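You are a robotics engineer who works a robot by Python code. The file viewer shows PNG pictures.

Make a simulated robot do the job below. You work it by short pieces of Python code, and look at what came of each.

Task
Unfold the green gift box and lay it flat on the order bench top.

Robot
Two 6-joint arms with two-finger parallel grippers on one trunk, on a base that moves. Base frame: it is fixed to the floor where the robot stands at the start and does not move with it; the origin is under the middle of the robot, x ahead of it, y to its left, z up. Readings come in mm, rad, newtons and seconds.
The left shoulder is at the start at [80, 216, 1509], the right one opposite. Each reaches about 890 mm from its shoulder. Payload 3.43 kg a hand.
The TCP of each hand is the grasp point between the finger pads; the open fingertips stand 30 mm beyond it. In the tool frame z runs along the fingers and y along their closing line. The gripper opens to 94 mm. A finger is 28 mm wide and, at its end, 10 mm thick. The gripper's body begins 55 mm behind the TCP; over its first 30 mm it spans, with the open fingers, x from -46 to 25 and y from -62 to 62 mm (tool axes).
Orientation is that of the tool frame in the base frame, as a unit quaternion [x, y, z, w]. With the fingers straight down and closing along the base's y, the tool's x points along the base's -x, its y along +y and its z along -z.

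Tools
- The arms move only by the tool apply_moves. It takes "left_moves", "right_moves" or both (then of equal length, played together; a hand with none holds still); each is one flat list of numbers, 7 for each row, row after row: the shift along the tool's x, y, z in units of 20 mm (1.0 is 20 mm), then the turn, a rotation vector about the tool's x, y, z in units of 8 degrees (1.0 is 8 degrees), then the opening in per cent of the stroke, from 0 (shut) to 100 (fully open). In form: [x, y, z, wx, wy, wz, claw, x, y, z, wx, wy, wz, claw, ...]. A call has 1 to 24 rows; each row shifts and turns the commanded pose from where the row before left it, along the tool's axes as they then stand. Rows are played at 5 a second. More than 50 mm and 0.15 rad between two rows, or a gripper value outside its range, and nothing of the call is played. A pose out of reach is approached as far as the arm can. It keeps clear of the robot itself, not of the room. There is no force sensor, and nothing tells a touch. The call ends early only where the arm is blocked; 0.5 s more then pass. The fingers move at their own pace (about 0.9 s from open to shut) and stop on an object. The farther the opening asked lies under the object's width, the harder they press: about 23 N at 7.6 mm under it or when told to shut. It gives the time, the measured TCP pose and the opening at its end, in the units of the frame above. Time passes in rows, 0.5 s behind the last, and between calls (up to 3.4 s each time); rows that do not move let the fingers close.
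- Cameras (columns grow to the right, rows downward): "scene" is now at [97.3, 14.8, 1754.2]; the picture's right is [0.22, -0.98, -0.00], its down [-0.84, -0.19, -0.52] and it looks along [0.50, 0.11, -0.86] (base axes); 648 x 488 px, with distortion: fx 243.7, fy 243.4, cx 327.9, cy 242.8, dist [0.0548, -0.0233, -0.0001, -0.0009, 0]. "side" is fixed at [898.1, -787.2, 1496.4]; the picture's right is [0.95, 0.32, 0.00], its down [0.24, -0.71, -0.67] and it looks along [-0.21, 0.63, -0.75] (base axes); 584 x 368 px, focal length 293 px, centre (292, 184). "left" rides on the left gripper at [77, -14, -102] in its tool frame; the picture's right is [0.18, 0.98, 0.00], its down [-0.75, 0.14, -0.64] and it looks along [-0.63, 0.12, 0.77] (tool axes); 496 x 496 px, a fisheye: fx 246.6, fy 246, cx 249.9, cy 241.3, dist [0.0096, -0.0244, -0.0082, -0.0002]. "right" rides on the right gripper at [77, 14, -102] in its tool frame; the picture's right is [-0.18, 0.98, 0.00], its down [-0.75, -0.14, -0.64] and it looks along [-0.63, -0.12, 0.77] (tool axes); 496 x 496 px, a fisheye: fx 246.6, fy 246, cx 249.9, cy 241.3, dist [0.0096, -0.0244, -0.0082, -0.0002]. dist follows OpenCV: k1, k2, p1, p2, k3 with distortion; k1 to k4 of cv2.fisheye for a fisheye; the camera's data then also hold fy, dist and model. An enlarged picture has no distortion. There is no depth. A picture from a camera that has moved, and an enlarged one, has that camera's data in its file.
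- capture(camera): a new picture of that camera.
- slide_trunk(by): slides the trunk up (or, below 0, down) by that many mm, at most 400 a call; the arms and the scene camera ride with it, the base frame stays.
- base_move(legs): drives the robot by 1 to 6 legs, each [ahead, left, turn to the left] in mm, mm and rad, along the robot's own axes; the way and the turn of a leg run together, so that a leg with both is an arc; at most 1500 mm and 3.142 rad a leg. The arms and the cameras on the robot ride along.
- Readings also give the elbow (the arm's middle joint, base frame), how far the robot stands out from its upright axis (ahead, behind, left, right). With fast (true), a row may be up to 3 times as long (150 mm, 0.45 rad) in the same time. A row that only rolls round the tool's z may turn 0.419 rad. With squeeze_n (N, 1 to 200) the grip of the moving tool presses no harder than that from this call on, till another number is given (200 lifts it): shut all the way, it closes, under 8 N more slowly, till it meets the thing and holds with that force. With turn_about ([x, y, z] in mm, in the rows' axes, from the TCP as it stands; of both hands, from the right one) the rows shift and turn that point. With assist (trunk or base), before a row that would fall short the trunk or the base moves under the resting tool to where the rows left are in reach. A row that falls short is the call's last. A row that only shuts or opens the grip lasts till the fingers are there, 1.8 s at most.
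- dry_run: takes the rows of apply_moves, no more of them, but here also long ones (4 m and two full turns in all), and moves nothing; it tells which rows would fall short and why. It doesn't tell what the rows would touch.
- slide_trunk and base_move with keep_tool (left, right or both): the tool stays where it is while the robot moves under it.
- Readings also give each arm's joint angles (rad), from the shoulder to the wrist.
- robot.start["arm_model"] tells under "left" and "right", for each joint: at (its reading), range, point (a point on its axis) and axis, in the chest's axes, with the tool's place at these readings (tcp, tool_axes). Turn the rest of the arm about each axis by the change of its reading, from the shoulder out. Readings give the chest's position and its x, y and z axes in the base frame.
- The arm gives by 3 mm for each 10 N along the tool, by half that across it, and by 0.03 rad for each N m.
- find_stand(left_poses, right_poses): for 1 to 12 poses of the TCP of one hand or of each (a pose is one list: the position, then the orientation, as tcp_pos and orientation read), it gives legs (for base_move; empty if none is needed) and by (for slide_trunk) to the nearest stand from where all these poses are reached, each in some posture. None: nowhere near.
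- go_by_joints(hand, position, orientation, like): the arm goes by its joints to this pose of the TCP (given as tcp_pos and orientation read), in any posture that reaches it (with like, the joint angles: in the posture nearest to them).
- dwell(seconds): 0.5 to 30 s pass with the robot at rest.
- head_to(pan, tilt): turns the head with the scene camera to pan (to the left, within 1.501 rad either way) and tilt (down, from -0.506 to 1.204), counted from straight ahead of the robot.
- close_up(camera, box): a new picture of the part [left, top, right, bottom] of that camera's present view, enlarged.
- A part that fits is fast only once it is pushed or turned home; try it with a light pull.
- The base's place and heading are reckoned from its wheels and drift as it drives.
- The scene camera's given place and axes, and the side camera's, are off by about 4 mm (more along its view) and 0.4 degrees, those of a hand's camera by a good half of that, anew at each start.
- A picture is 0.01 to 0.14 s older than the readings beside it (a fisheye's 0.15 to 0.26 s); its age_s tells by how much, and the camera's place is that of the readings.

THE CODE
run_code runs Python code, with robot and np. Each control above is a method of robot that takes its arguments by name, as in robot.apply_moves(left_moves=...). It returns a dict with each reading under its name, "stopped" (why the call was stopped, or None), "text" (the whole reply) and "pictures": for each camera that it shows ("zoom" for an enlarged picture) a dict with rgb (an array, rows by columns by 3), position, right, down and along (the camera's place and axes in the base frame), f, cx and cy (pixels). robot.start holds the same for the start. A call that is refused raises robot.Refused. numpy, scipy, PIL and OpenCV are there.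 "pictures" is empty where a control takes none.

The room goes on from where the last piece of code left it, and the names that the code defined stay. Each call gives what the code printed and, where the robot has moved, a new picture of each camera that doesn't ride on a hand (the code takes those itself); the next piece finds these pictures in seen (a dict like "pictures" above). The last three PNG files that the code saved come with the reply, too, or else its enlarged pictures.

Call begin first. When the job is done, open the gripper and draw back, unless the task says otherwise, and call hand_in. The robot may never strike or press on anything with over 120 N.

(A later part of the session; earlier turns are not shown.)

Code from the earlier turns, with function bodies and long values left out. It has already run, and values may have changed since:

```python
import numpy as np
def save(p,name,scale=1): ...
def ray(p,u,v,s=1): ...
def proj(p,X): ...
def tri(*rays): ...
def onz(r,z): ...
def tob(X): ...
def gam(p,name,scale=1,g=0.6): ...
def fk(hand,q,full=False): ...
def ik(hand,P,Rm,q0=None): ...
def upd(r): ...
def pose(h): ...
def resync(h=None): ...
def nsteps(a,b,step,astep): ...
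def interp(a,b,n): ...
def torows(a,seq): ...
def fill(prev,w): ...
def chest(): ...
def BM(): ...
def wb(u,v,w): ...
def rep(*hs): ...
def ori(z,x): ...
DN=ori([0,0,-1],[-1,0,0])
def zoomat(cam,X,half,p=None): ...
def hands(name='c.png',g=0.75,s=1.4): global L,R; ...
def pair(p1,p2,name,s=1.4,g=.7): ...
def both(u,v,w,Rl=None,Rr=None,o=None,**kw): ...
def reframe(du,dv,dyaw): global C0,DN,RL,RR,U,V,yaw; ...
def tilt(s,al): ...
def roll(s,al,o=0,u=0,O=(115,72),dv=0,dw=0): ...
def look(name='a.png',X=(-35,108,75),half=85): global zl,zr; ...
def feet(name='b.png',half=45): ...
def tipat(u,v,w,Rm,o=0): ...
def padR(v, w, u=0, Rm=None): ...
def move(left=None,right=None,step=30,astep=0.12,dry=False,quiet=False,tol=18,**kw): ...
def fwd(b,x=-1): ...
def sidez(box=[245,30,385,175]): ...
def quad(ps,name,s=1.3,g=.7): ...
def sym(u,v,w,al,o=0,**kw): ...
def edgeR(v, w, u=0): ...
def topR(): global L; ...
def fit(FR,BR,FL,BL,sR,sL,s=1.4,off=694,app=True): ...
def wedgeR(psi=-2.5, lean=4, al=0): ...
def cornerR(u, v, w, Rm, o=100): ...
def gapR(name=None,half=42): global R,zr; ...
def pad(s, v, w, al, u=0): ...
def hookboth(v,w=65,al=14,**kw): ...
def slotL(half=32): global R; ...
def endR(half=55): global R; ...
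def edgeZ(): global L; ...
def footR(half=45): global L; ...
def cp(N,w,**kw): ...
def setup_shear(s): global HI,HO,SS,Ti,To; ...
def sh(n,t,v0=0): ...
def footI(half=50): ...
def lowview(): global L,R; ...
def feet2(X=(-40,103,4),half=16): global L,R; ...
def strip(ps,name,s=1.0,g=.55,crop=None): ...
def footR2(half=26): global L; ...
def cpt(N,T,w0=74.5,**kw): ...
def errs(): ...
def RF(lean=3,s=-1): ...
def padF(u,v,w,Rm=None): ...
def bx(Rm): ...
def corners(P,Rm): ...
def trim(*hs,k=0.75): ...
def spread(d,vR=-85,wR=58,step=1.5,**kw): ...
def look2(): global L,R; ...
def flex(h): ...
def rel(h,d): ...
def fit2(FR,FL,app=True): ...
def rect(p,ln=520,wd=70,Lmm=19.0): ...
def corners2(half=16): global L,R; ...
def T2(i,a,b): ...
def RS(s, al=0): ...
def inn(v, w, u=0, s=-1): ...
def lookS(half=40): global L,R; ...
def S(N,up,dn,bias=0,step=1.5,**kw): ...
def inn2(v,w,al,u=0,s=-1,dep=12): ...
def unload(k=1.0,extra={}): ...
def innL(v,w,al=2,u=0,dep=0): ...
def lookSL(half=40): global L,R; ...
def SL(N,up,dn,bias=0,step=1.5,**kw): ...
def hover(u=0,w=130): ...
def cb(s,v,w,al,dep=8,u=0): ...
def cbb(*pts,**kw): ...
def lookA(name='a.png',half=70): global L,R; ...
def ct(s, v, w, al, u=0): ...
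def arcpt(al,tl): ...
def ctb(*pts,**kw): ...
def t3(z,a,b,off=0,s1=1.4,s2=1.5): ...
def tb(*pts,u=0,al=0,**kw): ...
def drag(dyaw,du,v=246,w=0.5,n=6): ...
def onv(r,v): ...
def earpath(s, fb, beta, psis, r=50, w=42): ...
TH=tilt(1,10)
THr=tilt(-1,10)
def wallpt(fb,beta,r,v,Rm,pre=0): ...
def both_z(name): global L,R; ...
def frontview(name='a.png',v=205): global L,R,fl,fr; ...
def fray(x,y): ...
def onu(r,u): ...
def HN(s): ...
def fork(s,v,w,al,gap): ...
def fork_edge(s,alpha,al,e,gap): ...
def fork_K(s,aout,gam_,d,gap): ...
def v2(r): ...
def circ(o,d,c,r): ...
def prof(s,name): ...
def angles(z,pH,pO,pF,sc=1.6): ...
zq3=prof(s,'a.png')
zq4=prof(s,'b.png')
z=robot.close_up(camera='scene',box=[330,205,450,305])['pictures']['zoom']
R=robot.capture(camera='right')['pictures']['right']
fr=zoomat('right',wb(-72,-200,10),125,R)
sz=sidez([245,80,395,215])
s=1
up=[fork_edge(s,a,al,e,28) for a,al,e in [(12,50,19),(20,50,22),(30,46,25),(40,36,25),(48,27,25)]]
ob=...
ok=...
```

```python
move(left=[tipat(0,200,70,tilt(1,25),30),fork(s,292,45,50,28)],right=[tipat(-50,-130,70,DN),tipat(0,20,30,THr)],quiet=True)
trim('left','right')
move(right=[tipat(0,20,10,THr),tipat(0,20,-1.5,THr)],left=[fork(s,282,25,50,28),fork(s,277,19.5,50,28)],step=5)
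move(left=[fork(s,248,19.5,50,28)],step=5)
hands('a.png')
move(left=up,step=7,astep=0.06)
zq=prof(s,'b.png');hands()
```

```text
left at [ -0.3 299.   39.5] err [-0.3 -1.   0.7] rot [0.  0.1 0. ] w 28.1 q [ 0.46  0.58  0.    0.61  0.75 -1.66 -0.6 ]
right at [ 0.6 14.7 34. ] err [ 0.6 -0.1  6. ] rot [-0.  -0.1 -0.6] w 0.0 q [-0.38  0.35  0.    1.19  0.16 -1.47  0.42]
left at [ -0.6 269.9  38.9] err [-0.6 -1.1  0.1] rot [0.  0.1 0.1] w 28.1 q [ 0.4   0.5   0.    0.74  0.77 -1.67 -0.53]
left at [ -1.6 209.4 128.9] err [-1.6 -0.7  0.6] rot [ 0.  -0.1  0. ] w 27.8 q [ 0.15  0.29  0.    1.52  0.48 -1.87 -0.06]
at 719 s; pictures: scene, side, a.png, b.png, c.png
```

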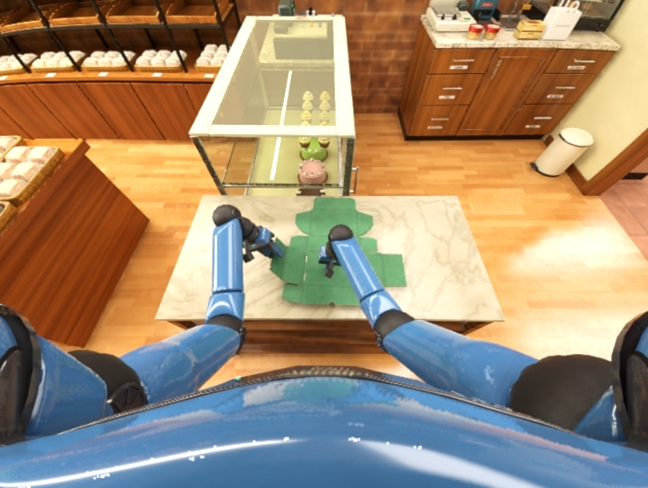

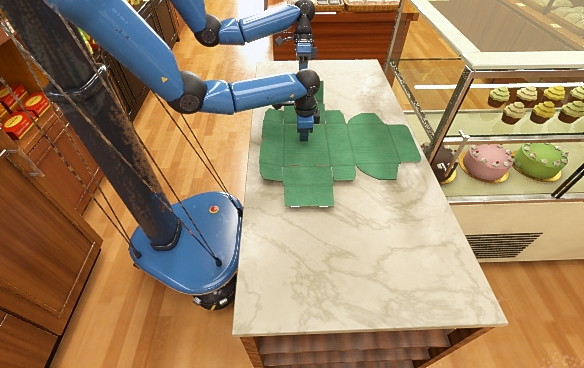

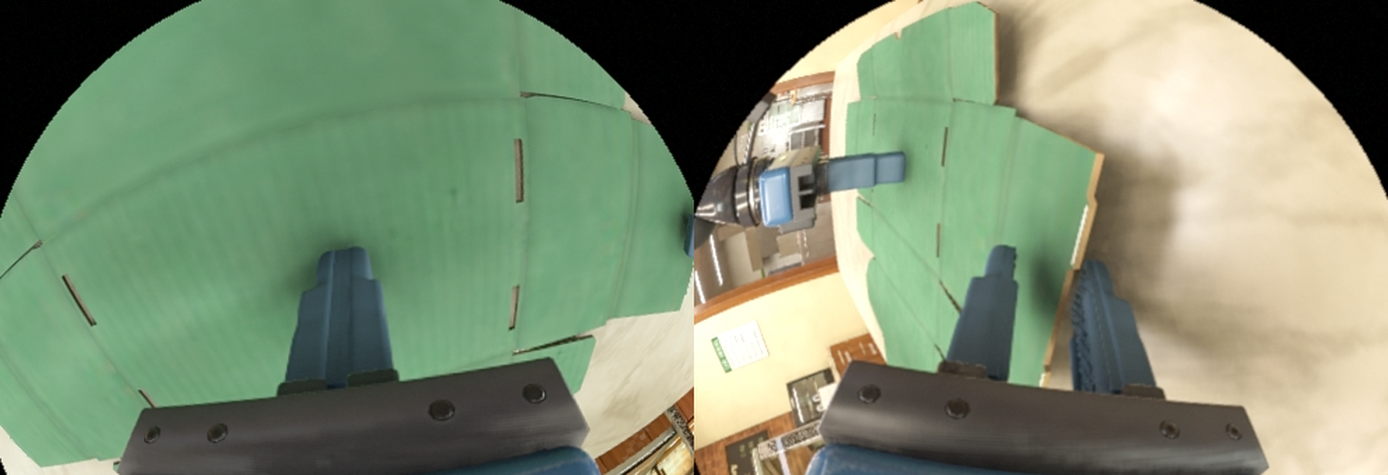

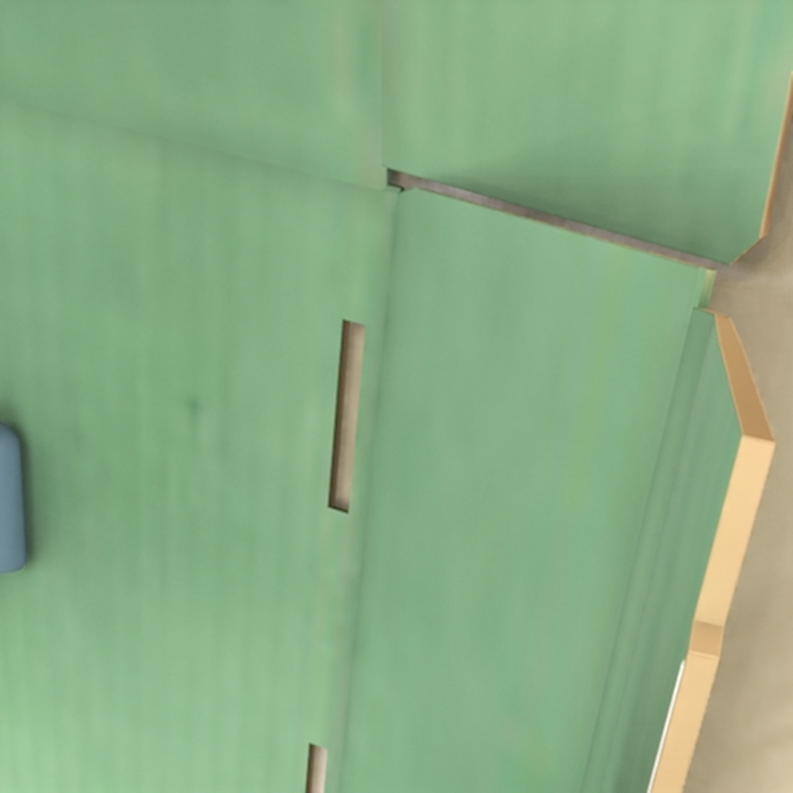

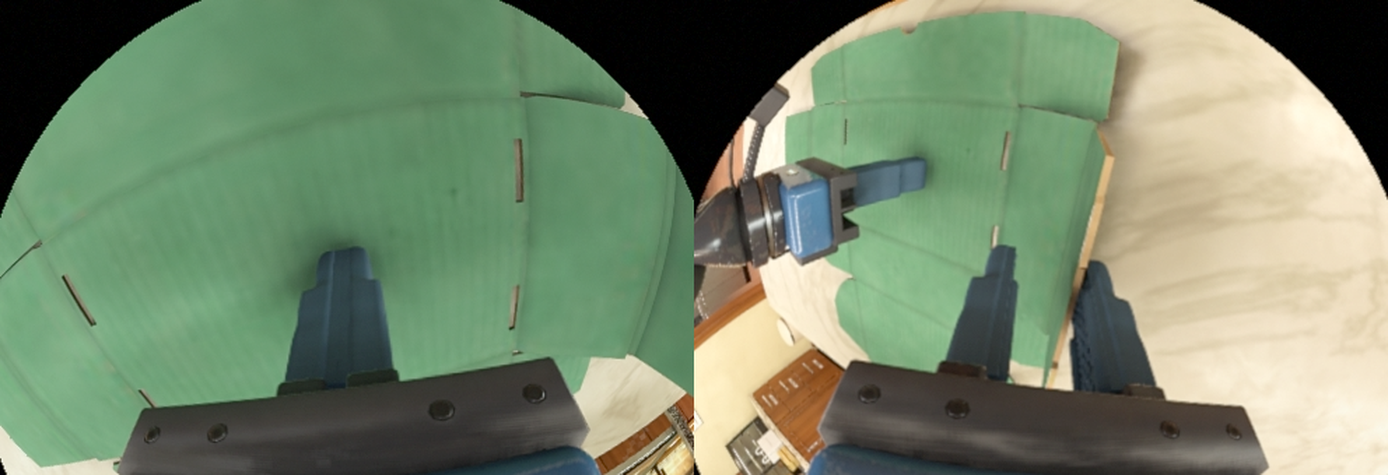

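```python
angles(zq,(400,190),(707,270),(757,438))
o,d=v2(ray(zq,724,316,1.6));K=circ(o,d,np.array([114,1.5]),85.5)
o,d=v2(ray(zq,757,438,1.6));Fp=circ(o,d,K,75)
a0=np.degrees(np.arctan2(K[1]-1.5,K[0]-114));g0=np.degrees(np.arctan2(*(Fp-K)[::-1]));print(K,Fp,a0,g0)
assert 15<a0<50 and 50<g0<85
move(left=[fork_K(s,a0,g0,49,22)],step=3,astep=0.04)
move(left=[fork_K(s,a0,g0,49,0)],squeeze_n=6);upd(robot.dwell(seconds=1));rep('left')
move(left=[fork_K(s,a0+0.35*(55-a0),g0+0.35*(55-g0),49.5,0),fork_K(s,a0+0.7*(55-a0),g0+0.7*(55-g0),51,0),fork_K(s,55,55,55,0)],step=3,astep=0.04)
zq=prof(s,'a.png')
z=robot.close_up(camera='scene',box=[215,205,335,305])['pictures']['zoom'];gam(z,'b.png',1.3,.8)
```

```text
H [113.9   1.5] O [182.2  39.3] F [215.  115.5] outer 29.0 inner 66.7 fold 37.7
[187.68726424  44.86400683] [214.8318694  114.77945871] 30.476263689444977 68.78134736477881
left at [ -0.8 217.1 118.1] err [-0.8  0.1 -0.8] rot [ 0.1 -0.1 -0.2] w 22.2 q [ 0.13  0.28  0.    1.52  0.38 -1.85 -0.06]
left at [ -1.  218.8 119.2] err [-1.   1.8  0.3] rot [0.5 0.1 0. ] w 2.2 q [ 0.13  0.29  0.    1.52  0.37 -1.86 -0.06]
left at [ -1.  218.8 119.3] err [-1.   1.8  0.4] rot [0.4 0.1 0.2] w 2.5 q [ 0.13  0.29  0.    1.52  0.38 -1.86 -0.06]
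left at [1.000e-01 2.098e+02 1.405e+02] err [ 0.1 -2.4 -1.3] rot [ 0.2 -0.  -0.3] w 2.8 q [ 0.21  0.31  0.    1.49  0.62 -1.89 -0.07]
at 724 s; pictures: scene, side, a.png, b.png
```

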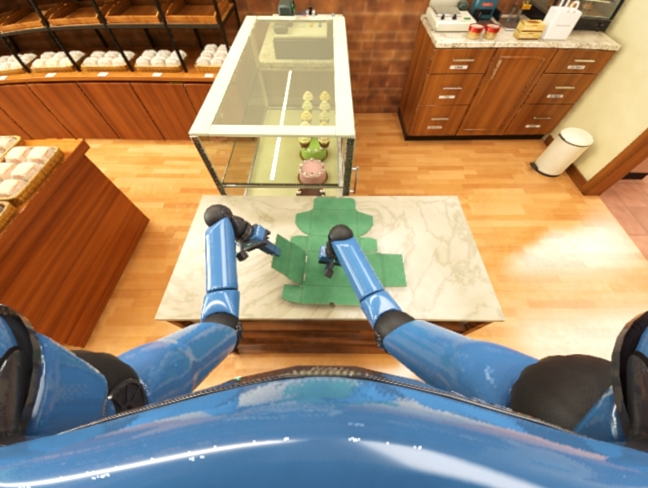

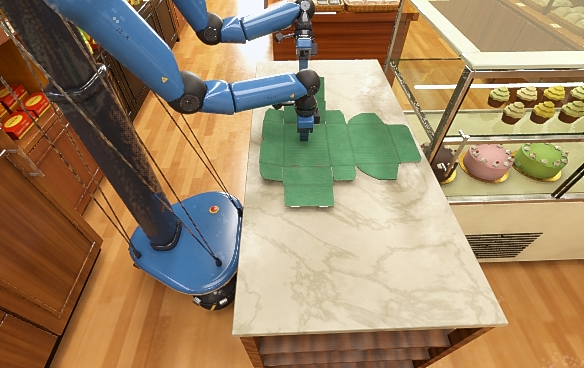

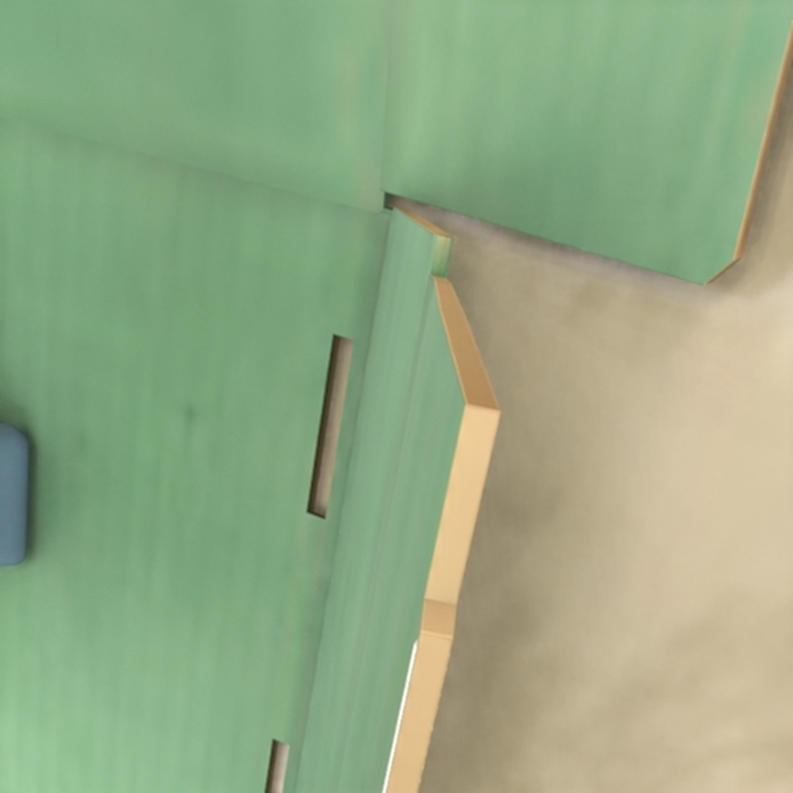

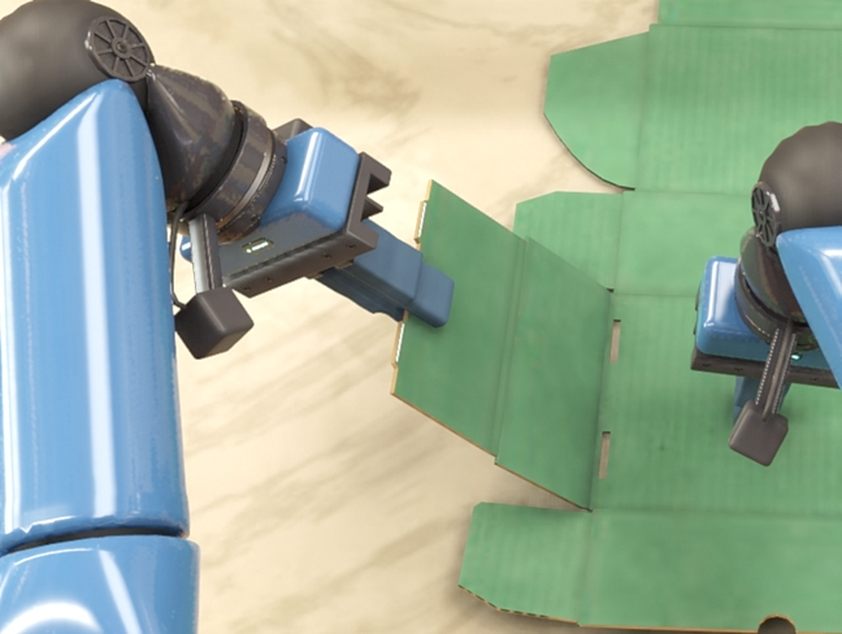

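```python
angles(zq,(397,211),(445,238),(483,406))
move(left=[fork_K(s,55,30,56,0)],step=2,astep=0.03,squeeze_n=10)
zq3=prof(s,'a.png');upd(robot.dwell(seconds=5))
move(left=[fork_K(s,55,47,55.5,0)],step=3,astep=0.04,quiet=True)
move(left=[fork_K(s,48,40,55.5,0),fork_K(s,41,33,55.5,0)],step=4,astep=0.04)
move(left=[fork_K(s,41,33,55.5,45)],squeeze_n=22);upd(robot.dwell(seconds=0.8))
move(left=[fork_K(s,41,33,95,45)],step=6)
zq4=prof(s,'b.png')
z=robot.close_up(camera='scene',box=[215,205,335,305])['pictures']['zoom'];gam(z,'c.png',1.3,.8)
```

```text
H [111.5   1.5] O [158.5  63.7] F [205.  132.5] outer 52.9 inner 55.9 fold 3.0
left at [1.000e-01 2.361e+02 1.153e+02] err [ 0.1 -1.9  0.1] rot [ 0.2 -0.1  0. ] w 3.2 q [ 0.38  0.41  0.    1.04  0.97 -1.86 -0.32]
left at [ -0.3 249.8 103.7] err [-0.3 -1.  -1. ] rot [ 0.   0.  -0.2] w 2.5 q [ 0.39  0.42  0.    1.02  0.92 -1.85 -0.35]
left at [ -1.4 251.1 105.6] err [-1.4  0.2  0.9] rot [-0.4  0.  -0.1] w 45.3 q [ 0.4   0.43  0.    1.01  0.92 -1.85 -0.35]
left at [1.000e-01 2.823e+02 1.261e+02] err [ 0.1 -1.7 -0.1] rot [-0.4  0.  -0.1] w 45.3 q [ 0.45  0.46  0.    1.02  0.92 -1.92 -0.35]
at 743 s; pictures: scene, side, a.png, b.png, c.png
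```

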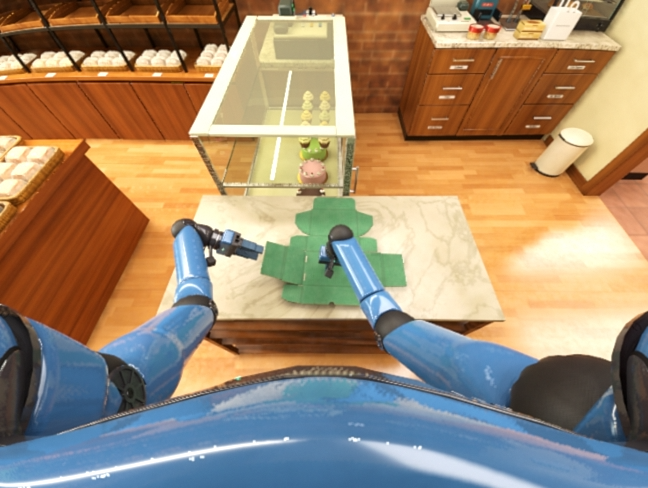

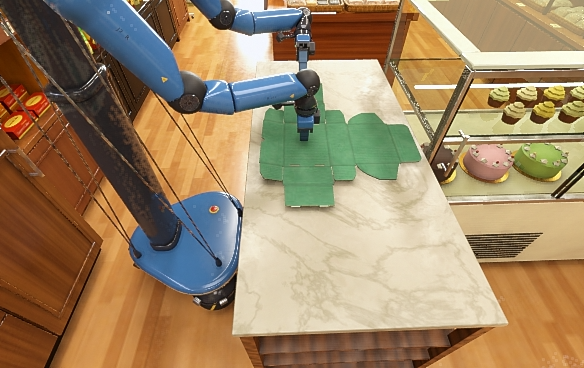

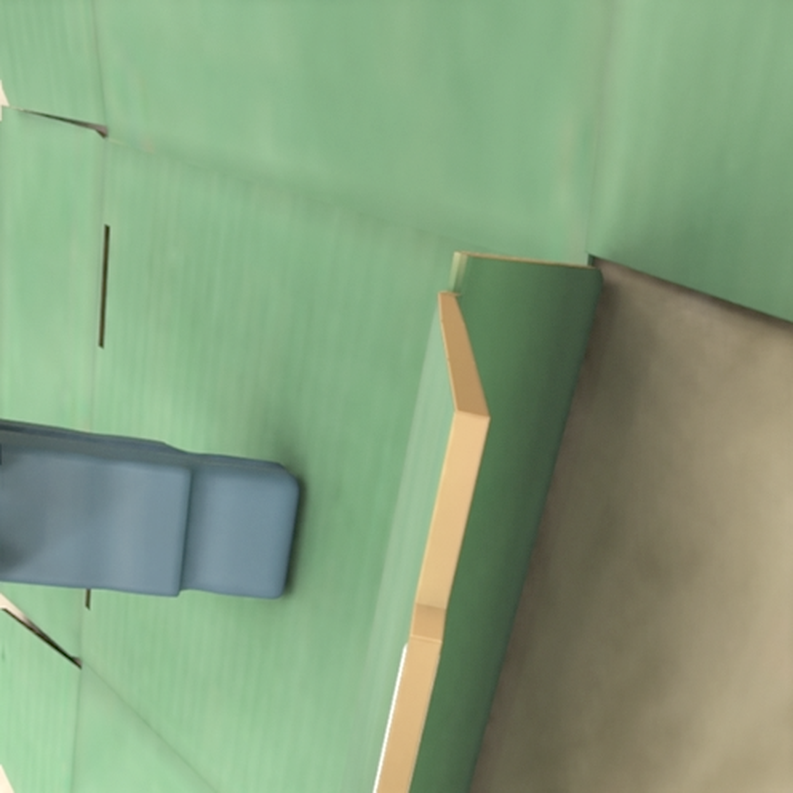

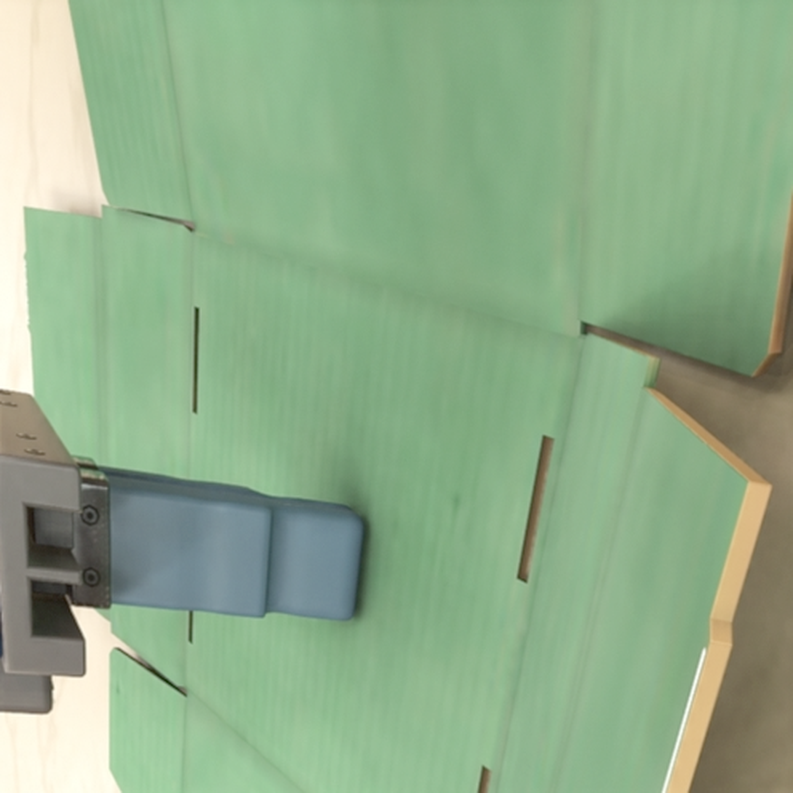

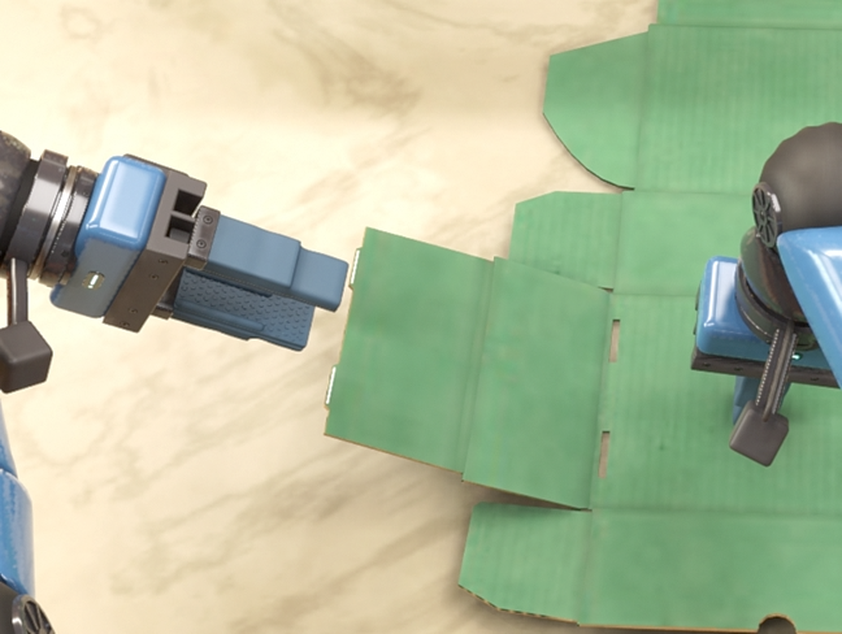

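```python
angles(zq3,(596,267),(460,254),(471,414));angles(zq4,(590,336),(653,357),(759,484))
move(left=[tipat(0,270,115,tilt(1,35)),tipat(0,185,75,tilt(1,10))],quiet=True);trim('left')
move(left=[tipat(0,180,40,DN),tipat(0,186,15,DN),tipat(0,187,-1,DN)],step=5)
move(right=[tipat(0,20,35,THr)],step=6,quiet=True);trim('right')
move(right=[tipat(-120,-30,40,DN)],quiet=True)
move(right=[tipat(-124,-30,18,DN),tipat(-126,-30,-1.5,DN)],step=4)
upd(robot.dwell(seconds=30))
move(left=[tipat(0,187,50,DN)],right=[tipat(-124,-30,50,DN)],step=5)
frontview('a.png')
sz=sidez([245,80,395,215]);gam(sz,'b.png',2.0,.8)
```

```text
H [112.2   1.5] O [158.6  64.2] F [228.  109.8] outer 53.5 inner 33.3 fold -20.2
H [113.5   1.5] O [181.2  40.1] F [253.2  81.4] outer 29.6 inner 29.9 fold 0.2
left at [  1.8 185.4  33.5] err [ 1.8 -1.6  4.5] rot [-0.3 -0.2 -0. ] w 0.1 q [-0.1   0.28  0.    1.31  0.   -1.58  0.07]
right at [-127.1  -29.2   33.6] err [-1.1  0.8  5.1] rot [ 0.1 -0.2 -0.7] w 0.0 q [-0.51  0.01  0.    1.65 -0.   -1.66  0.55]
left at [  2.  185.5  80. ] err [ 2.  -1.5  0. ] rot [-0.2 -0.1 -0. ] w 0.1 q [-0.1   0.27  0.    1.47  0.   -1.74  0.07]
right at [-124.2  -28.3   79.4] err [-0.2  1.7 -0.6] rot [ 0.   0.  -0.6] w 0.0 q [-0.5   0.02  0.    1.79 -0.   -1.8   0.55]
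at 790 s; pictures: scene, side, a.png, b.png
```

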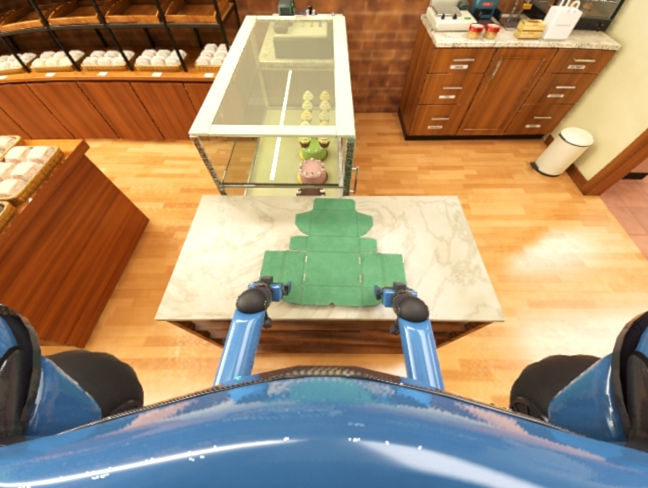

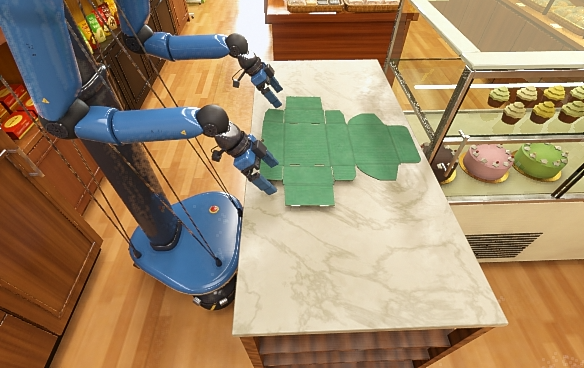

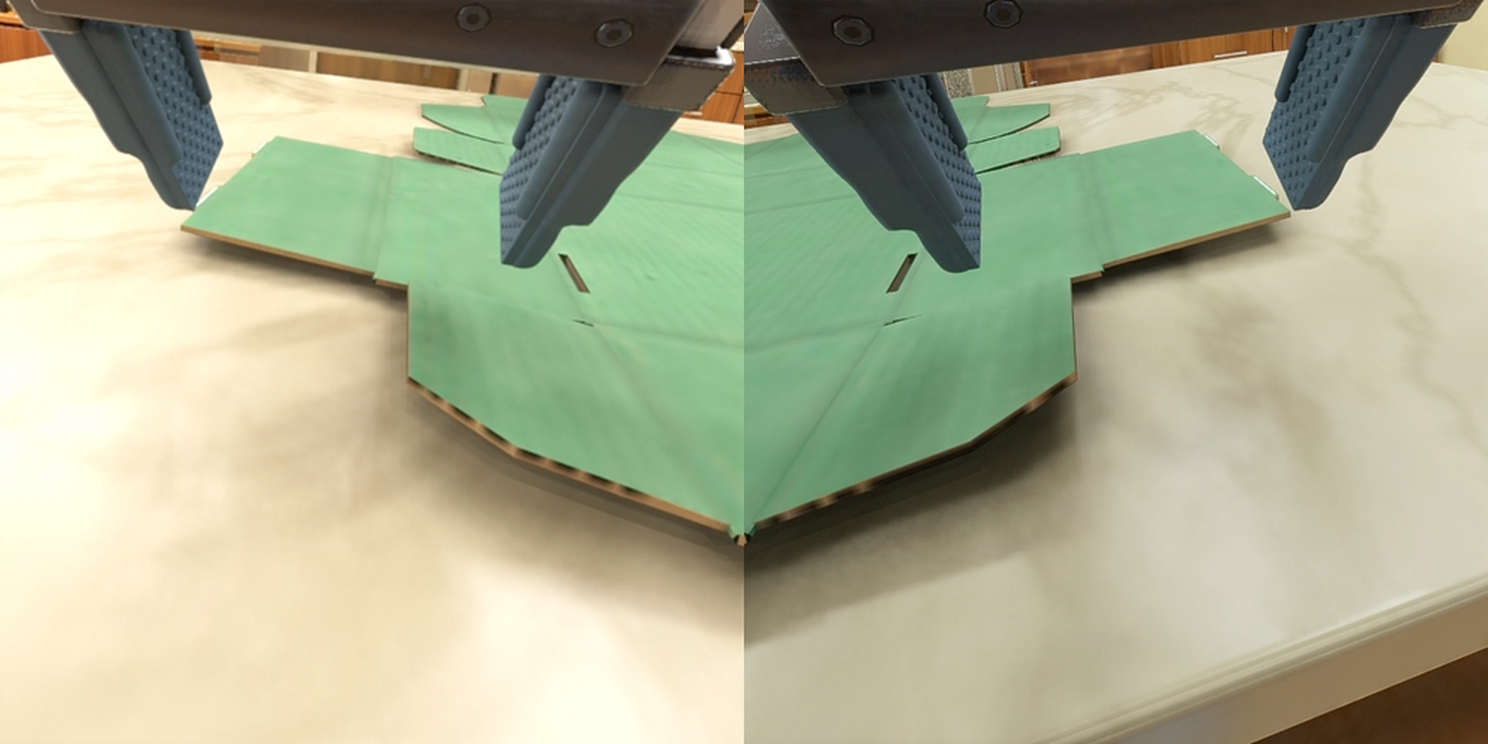

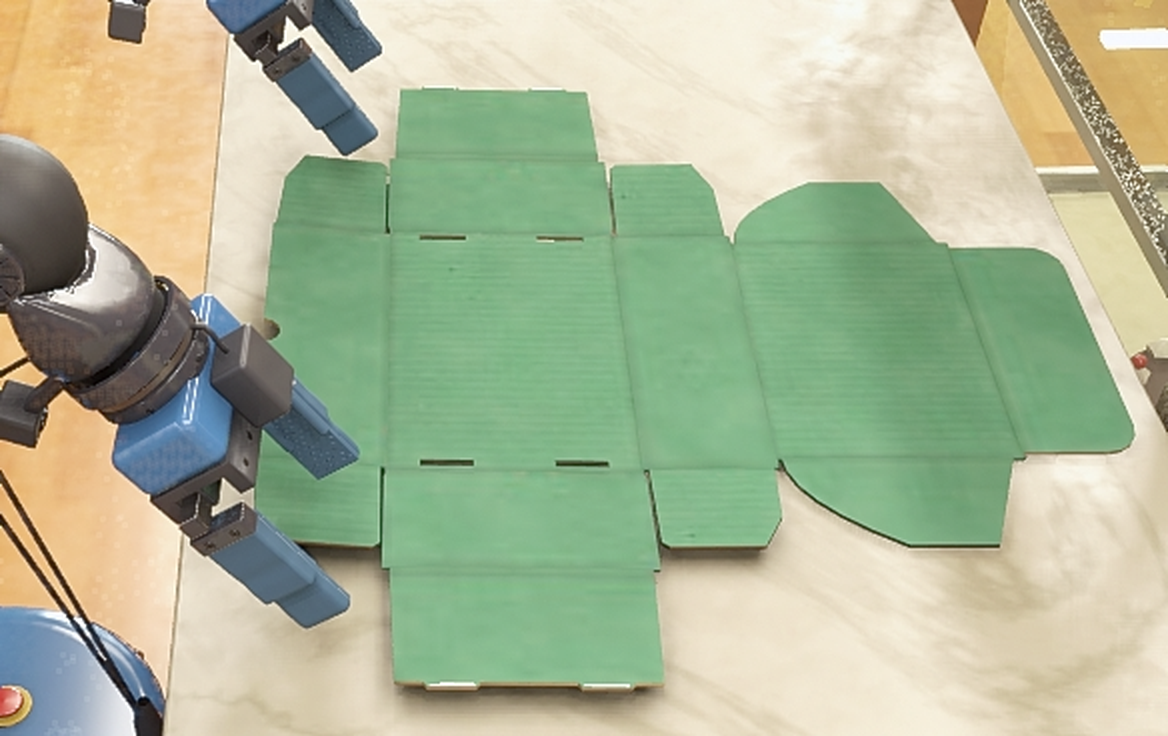

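```python
rep()
import inspect
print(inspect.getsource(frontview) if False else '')
p=sidez([245,80,395,215]); gam(p,'b.png',2,0.8)
hands()
```

```text
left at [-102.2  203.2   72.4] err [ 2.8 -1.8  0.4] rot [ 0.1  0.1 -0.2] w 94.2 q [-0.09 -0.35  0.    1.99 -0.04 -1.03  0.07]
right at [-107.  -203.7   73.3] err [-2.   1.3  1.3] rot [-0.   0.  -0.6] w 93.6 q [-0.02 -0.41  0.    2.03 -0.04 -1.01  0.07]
at 790 s; pictures: b.png, c.png
```

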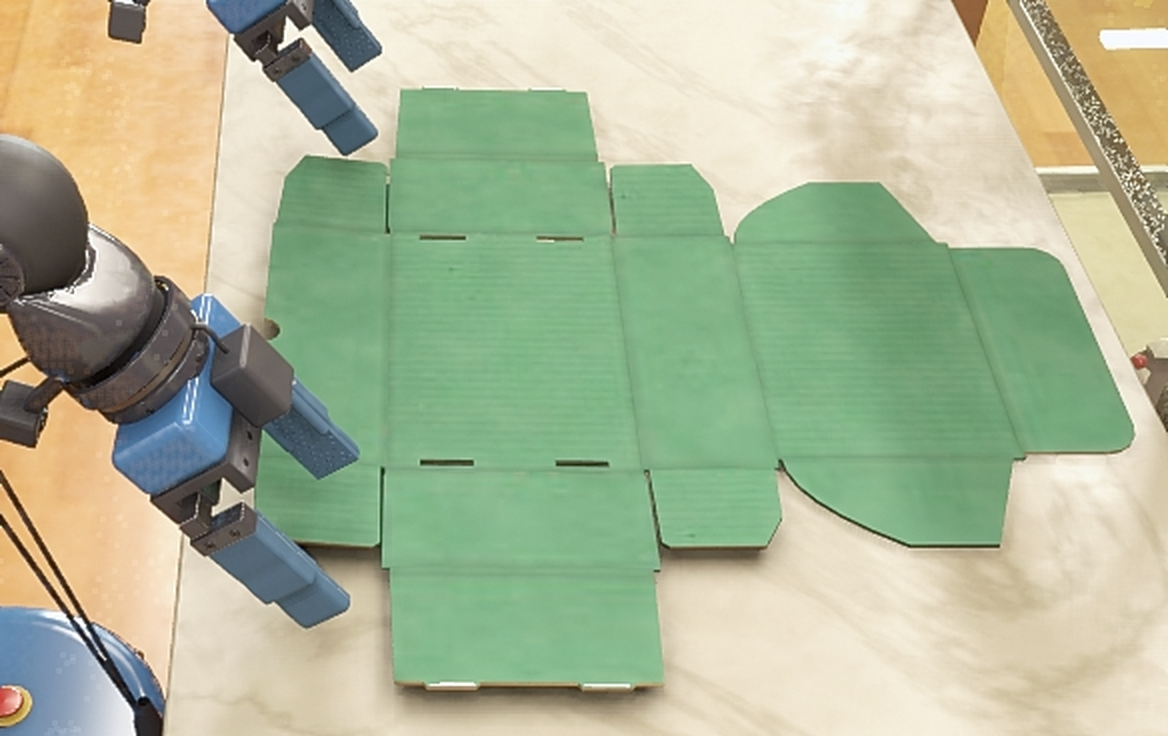

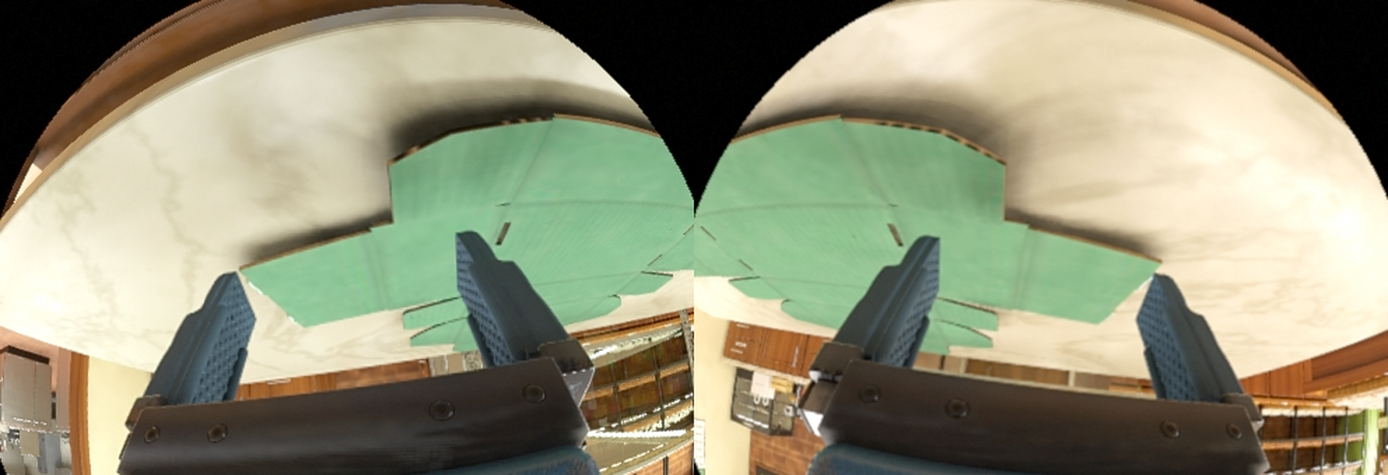

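```python
import inspect, types
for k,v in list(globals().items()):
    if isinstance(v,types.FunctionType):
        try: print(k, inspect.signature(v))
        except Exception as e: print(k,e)
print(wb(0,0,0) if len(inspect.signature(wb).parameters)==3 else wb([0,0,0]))
print(fl.keys(), fl['f'], fl['cx'], fl['rgb'].shape)
```

```text
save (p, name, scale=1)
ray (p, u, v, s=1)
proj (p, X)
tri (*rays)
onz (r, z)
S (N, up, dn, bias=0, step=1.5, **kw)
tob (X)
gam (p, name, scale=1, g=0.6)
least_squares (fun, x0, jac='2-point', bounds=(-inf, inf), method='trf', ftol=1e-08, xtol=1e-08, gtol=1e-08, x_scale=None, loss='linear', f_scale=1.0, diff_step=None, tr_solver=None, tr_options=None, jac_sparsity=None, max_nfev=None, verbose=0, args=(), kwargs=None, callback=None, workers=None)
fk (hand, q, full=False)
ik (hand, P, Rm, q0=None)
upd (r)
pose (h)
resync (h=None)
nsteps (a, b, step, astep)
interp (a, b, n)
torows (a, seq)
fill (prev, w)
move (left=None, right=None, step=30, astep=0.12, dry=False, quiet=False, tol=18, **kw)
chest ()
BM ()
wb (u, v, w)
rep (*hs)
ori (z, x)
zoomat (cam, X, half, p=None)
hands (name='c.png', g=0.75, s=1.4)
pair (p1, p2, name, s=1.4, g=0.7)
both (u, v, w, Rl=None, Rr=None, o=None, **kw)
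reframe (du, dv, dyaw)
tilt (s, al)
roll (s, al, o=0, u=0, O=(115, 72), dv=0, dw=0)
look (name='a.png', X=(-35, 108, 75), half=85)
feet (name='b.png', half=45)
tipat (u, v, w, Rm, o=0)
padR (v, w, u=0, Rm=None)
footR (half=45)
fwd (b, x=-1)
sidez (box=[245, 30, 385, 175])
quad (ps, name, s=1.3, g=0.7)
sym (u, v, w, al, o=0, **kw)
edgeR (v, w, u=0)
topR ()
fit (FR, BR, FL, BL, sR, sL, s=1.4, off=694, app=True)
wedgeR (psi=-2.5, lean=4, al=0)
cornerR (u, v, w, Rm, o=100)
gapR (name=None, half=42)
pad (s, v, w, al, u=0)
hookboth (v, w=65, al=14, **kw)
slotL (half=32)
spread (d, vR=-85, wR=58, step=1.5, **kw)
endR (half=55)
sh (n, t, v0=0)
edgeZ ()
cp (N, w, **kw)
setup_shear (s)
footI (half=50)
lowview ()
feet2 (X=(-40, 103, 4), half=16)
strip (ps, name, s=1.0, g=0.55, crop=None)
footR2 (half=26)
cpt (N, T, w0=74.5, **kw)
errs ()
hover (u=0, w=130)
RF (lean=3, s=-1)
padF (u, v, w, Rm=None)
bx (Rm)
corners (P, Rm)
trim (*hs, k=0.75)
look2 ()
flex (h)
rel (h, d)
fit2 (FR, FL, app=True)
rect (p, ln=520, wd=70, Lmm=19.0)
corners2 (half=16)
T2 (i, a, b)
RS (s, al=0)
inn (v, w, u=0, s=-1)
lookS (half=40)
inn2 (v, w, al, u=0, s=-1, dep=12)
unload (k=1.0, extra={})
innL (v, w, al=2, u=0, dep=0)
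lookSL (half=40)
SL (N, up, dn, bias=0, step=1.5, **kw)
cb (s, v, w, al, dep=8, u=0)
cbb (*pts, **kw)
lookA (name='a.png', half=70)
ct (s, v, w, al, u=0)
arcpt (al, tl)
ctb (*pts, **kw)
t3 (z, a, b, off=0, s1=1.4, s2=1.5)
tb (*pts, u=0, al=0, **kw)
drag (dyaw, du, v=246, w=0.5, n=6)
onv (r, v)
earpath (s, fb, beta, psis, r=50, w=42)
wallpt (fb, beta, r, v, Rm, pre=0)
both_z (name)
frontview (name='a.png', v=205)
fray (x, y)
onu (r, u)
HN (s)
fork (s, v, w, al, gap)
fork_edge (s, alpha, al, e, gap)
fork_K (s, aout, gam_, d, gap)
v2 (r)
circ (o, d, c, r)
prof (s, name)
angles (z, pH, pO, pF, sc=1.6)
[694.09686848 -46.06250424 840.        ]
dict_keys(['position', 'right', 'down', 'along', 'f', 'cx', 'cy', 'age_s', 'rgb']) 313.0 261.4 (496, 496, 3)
at 790 s; pictures: none, as the robot has not moved
```

```python
frontview('a.png')
print(fl['position'], tob(fl['position']), tob(fr['position']))
```

```text
[419.5  62.8 951.2] [-226.4  189.8  111.2] [-228.7 -188.7  112.2]
at 790 s; pictures: scene, side, a.png
```

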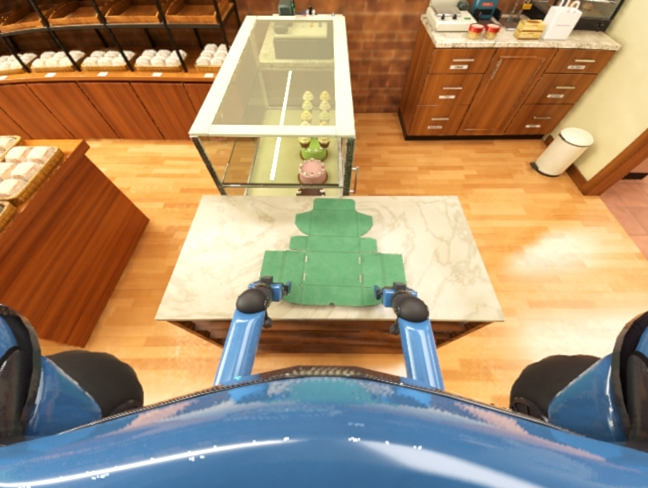

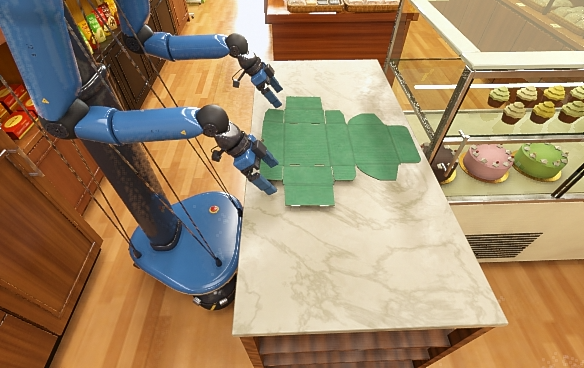

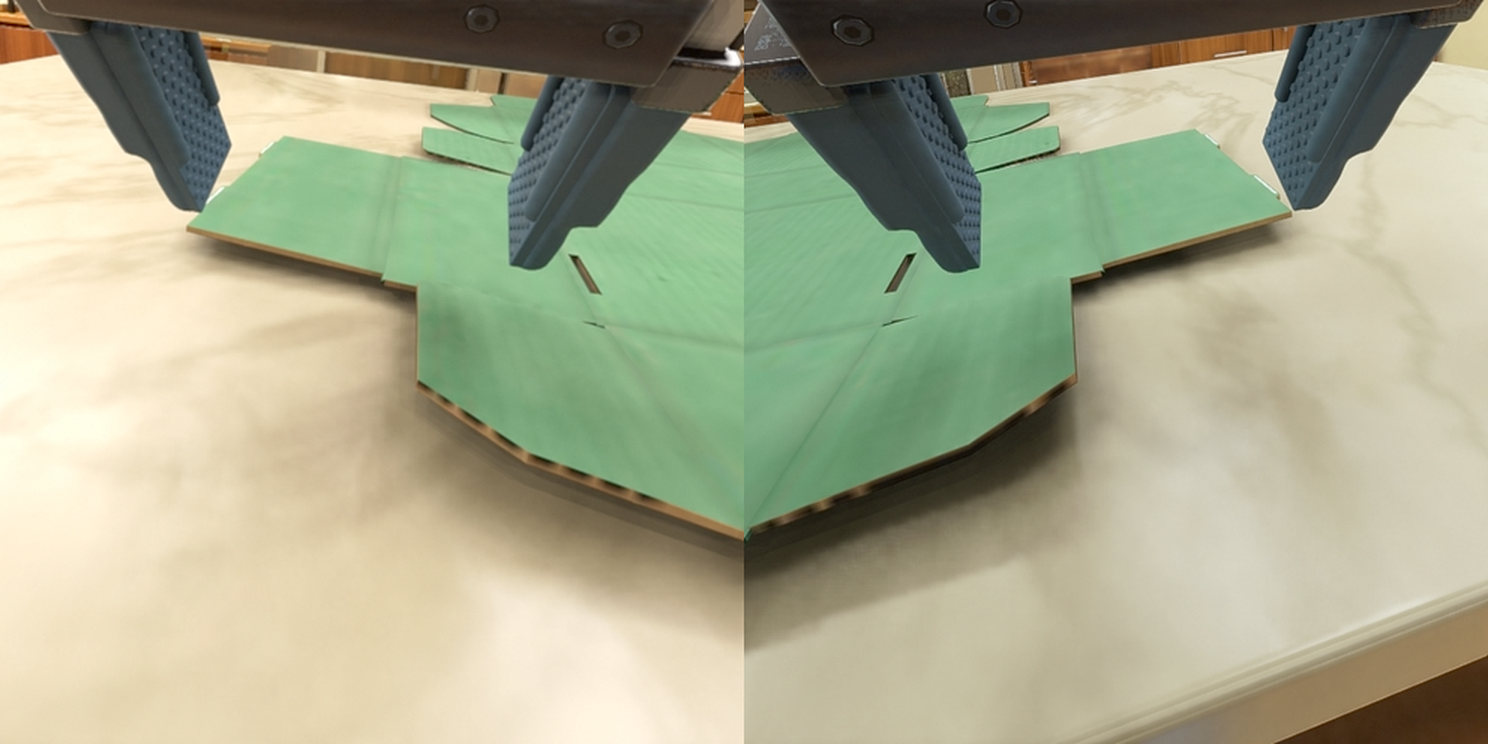

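```python
r1=fray(418,380); print(r1)
for (a,b),(c,d) in [((418,380),(303,155)),((528,455),(285,176)),((187,227),(401,90)),((284,136),(587,92)),((1291,212),(394,682)),((1198,130),(664,682)),((1058,127),(664,545)),((424,127),(612,165))]:
    try:
        t=tri(fray(a,b),ray(p,c,d,2)); print((a,b),t, tob(t[0] if isinstance(t,tuple) else t))
    except Exception as e: print(e)
```

```text
(array([419.5,  62.8, 951.2]), array([ 0.71447735,  0.1588072 , -0.68139738]))
(418, 380) (array([509. ,  82.1, 864.8]), array([1., 1.])) [-135.3  179.9   24.8]
(528, 455) (array([505.6,  56.8, 862.9]), array([0.5, 0.5])) [-146.5  157.    22.9]
(187, 227) (array([541.4, 189.8, 856.6]), array([1.4, 1.4])) [-70.7 271.9  16.6]
(284, 136) (array([670.1, 235.7, 853.3]), array([1.8, 1.8])) [ 65.9 275.   13.3]
(1291, 212) (array([ 720.3, -324.4,  855.8]), array([0.2, 0.2])) [ -62.8 -272.4   15.8]
(1198, 130) (array([ 849.2, -281.2,  853.9]), array([1.9, 1.9])) [  73.2 -272.    13.9]
(1058, 127) (array([ 828.4, -191.9,  864.7]), array([3.3, 3.3])) [  81.6 -180.7   24.7]
(424, 127) (array([712.3, 149.3, 863.3]), array([5.3, 5.3])) [ 78.8 179.7  23.3]
at 790 s; pictures: none, as the robot has not moved
```

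```python
print(np.round(bx(fwd(70)),2))
print(np.round(bx(fwd(35)),2))
print(robot.start['text'][:1500])
r=robot.dwell(seconds=0.5); upd(r); print(r['text'])
move(left=[(wb(-140,205,80),fwd(55),100),(wb(-150,205,62),fwd(72),100)],right=[(wb(-140,-205,80),fwd(55),100),(wb(-150,-205,62),fwd(72),100)],dry=True)
# bench front edge from side picture
for x,y in [(228,30),(166,730)]:
    print(tob(onz(ray(p,x,y,2),840)))
```

```text
[[-0.34 -0.    0.94]
 [ 0.    1.    0.  ]
 [-0.94  0.   -0.34]]
[[-0.82  0.    0.57]
 [-0.    1.   -0.  ]
 [-0.57  0.   -0.82]]
clock: 0.0
left_tcp_pos: [602.2, 207.5, 1048.4]
left_orientation: [0.0, 1.0, 0.0, 0.0]
left_width: 94.0
left_joint angles: [-0.016, 0.503, 0.0, 1.328, 0.0, -1.831, 0.016]
left_elbow: [289.3, 211.3, 1205.6]
right_tcp_pos: [544.4, -334.2, 1073.7]
right_orientation: [-0.001, 1.0, 0.001, 0.0]
right_width: 94.2
right_joint angles: [0.25, 0.389, 0.0, 1.587, 0.0, -1.976, -0.25]
right_elbow: [243.9, -257.4, 1185.5]
trunk travel left (down, up): [-840.0, 0.0]
robot x, y, heading: [3.5, -3.2, 0.0]
stands out: [650.0, 332.0, 304.0, 396.0]
chest position: [1.0, 0.3, 1508.2]
chest axes: [[1.0, 0.0, -0.0003], [0.0, 1.0, 0.0], [0.0003, 0.0, 1.0]]
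head pan, tilt: [0.218, 1.03]
clock: 790.6
left_tcp_pos: [531.8, 115.0, 913.1]
left_orientation: [-0.15, 0.942, 0.048, 0.296]
left_width: 94.2
left_joint angles: [-0.094, -0.353, 0.0, 1.993, -0.038, -1.033, 0.066]
left_elbow: [113.7, -3.5, 1095.9]
right_tcp_pos: [656.9, -273.2, 912.9]
right_orientation: [-0.147, 0.942, 0.046, 0.297]
right_width: 93.6
right_joint angles: [-0.016, -0.407, 0.0, 2.03, -0.042, -1.014, 0.072]
right_elbow: [248.2, -423.6, 1100.0]
trunk travel left (down, up): [-780.0, 60.0]
robot x, y, heading: [192.5, -211.8, 0.349]
stands out: [455.0, 377.0, 367.0, 379.0]
chest position: [197.9, -211.2, 1449.0]
chest axes: [[0.9382, 0.3462, -0.0001], [-0.3462, 0.9382, 0.0], [0.0001, 0.0, 1.0]]
head pan, tilt: [0.0, 1.0]
left 6 rows; worst 0.0 at 4 [-146.7  205.    68. ] [-0.14 -0.59  0.    1.83 -0.86 -0.13  0.9 ] qend [-0.15 -0.59  0.    1.74  0.86  0.15 -0.82] maxjump 1.72
right 6 rows; worst 0.0 at 0 [-116.7 -205.    74.7] [-0.01 -0.48  0.    2.03 -0.04 -0.83  0.06] qend [-0.06 -0.62  0.    1.76  0.64  0.15 -0.6 ] maxjump 1.51
[-209.4  387.3    0. ]
[-177.7 -291.5    0. ]
at 791 s; pictures: scene, side
```

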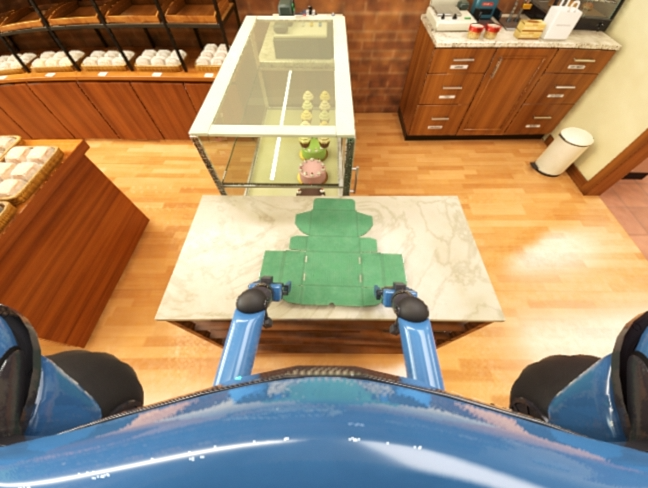

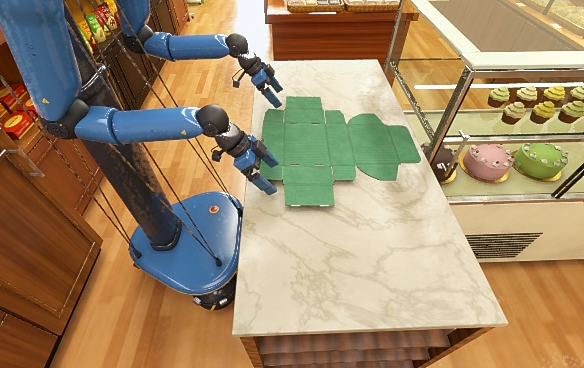

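```python
fl0,fr0=fl,fr
move(left=[(wb(-90,205,110),DN,100)],right=[(wb(-90,-205,110),DN,100)])
def hz(cam,box=[70,30,430,390]):
    return robot.close_up(camera=cam,box=box)['pictures']['zoom']
tl=hz('left'); tr=hz('right')
from PIL import Image
def duo(a,b,name,s=1.5,g=0.7,rot=True):
    ims=[]
    for q in (a,b):
        x=(255*(q['rgb']/255.)**g).astype(np.uint8)
        if rot: x=x[::-1,::-1]
        ims.append(np.array(Image.fromarray(x).resize((int(x.shape[1]*s),int(x.shape[0]*s)),Image.LANCZOS)))
    Image.fromarray(np.hstack(ims)).save(name)
duo(tl,tr,'a.png',rot=False)
print(tl['rgb'].shape, tl['f'])
```

```text
left at [-89.  204.5 110.5] err [ 1.  -0.5  0.5] rot [-0.4  0.4 -0.2] w 94.2 q [-0.07  0.03  0.    1.87  0.01 -1.91  0.03]
right at [ -92.9 -203.9  109.7] err [-2.9  1.1 -0.3] rot [ 0.1  0.2 -0.5] w 93.6 q [ 0.01 -0.02  0.    1.92  0.   -1.91  0.04]
(496, 496, 3) 115.7
at 792 s; pictures: scene, side, a.png
```

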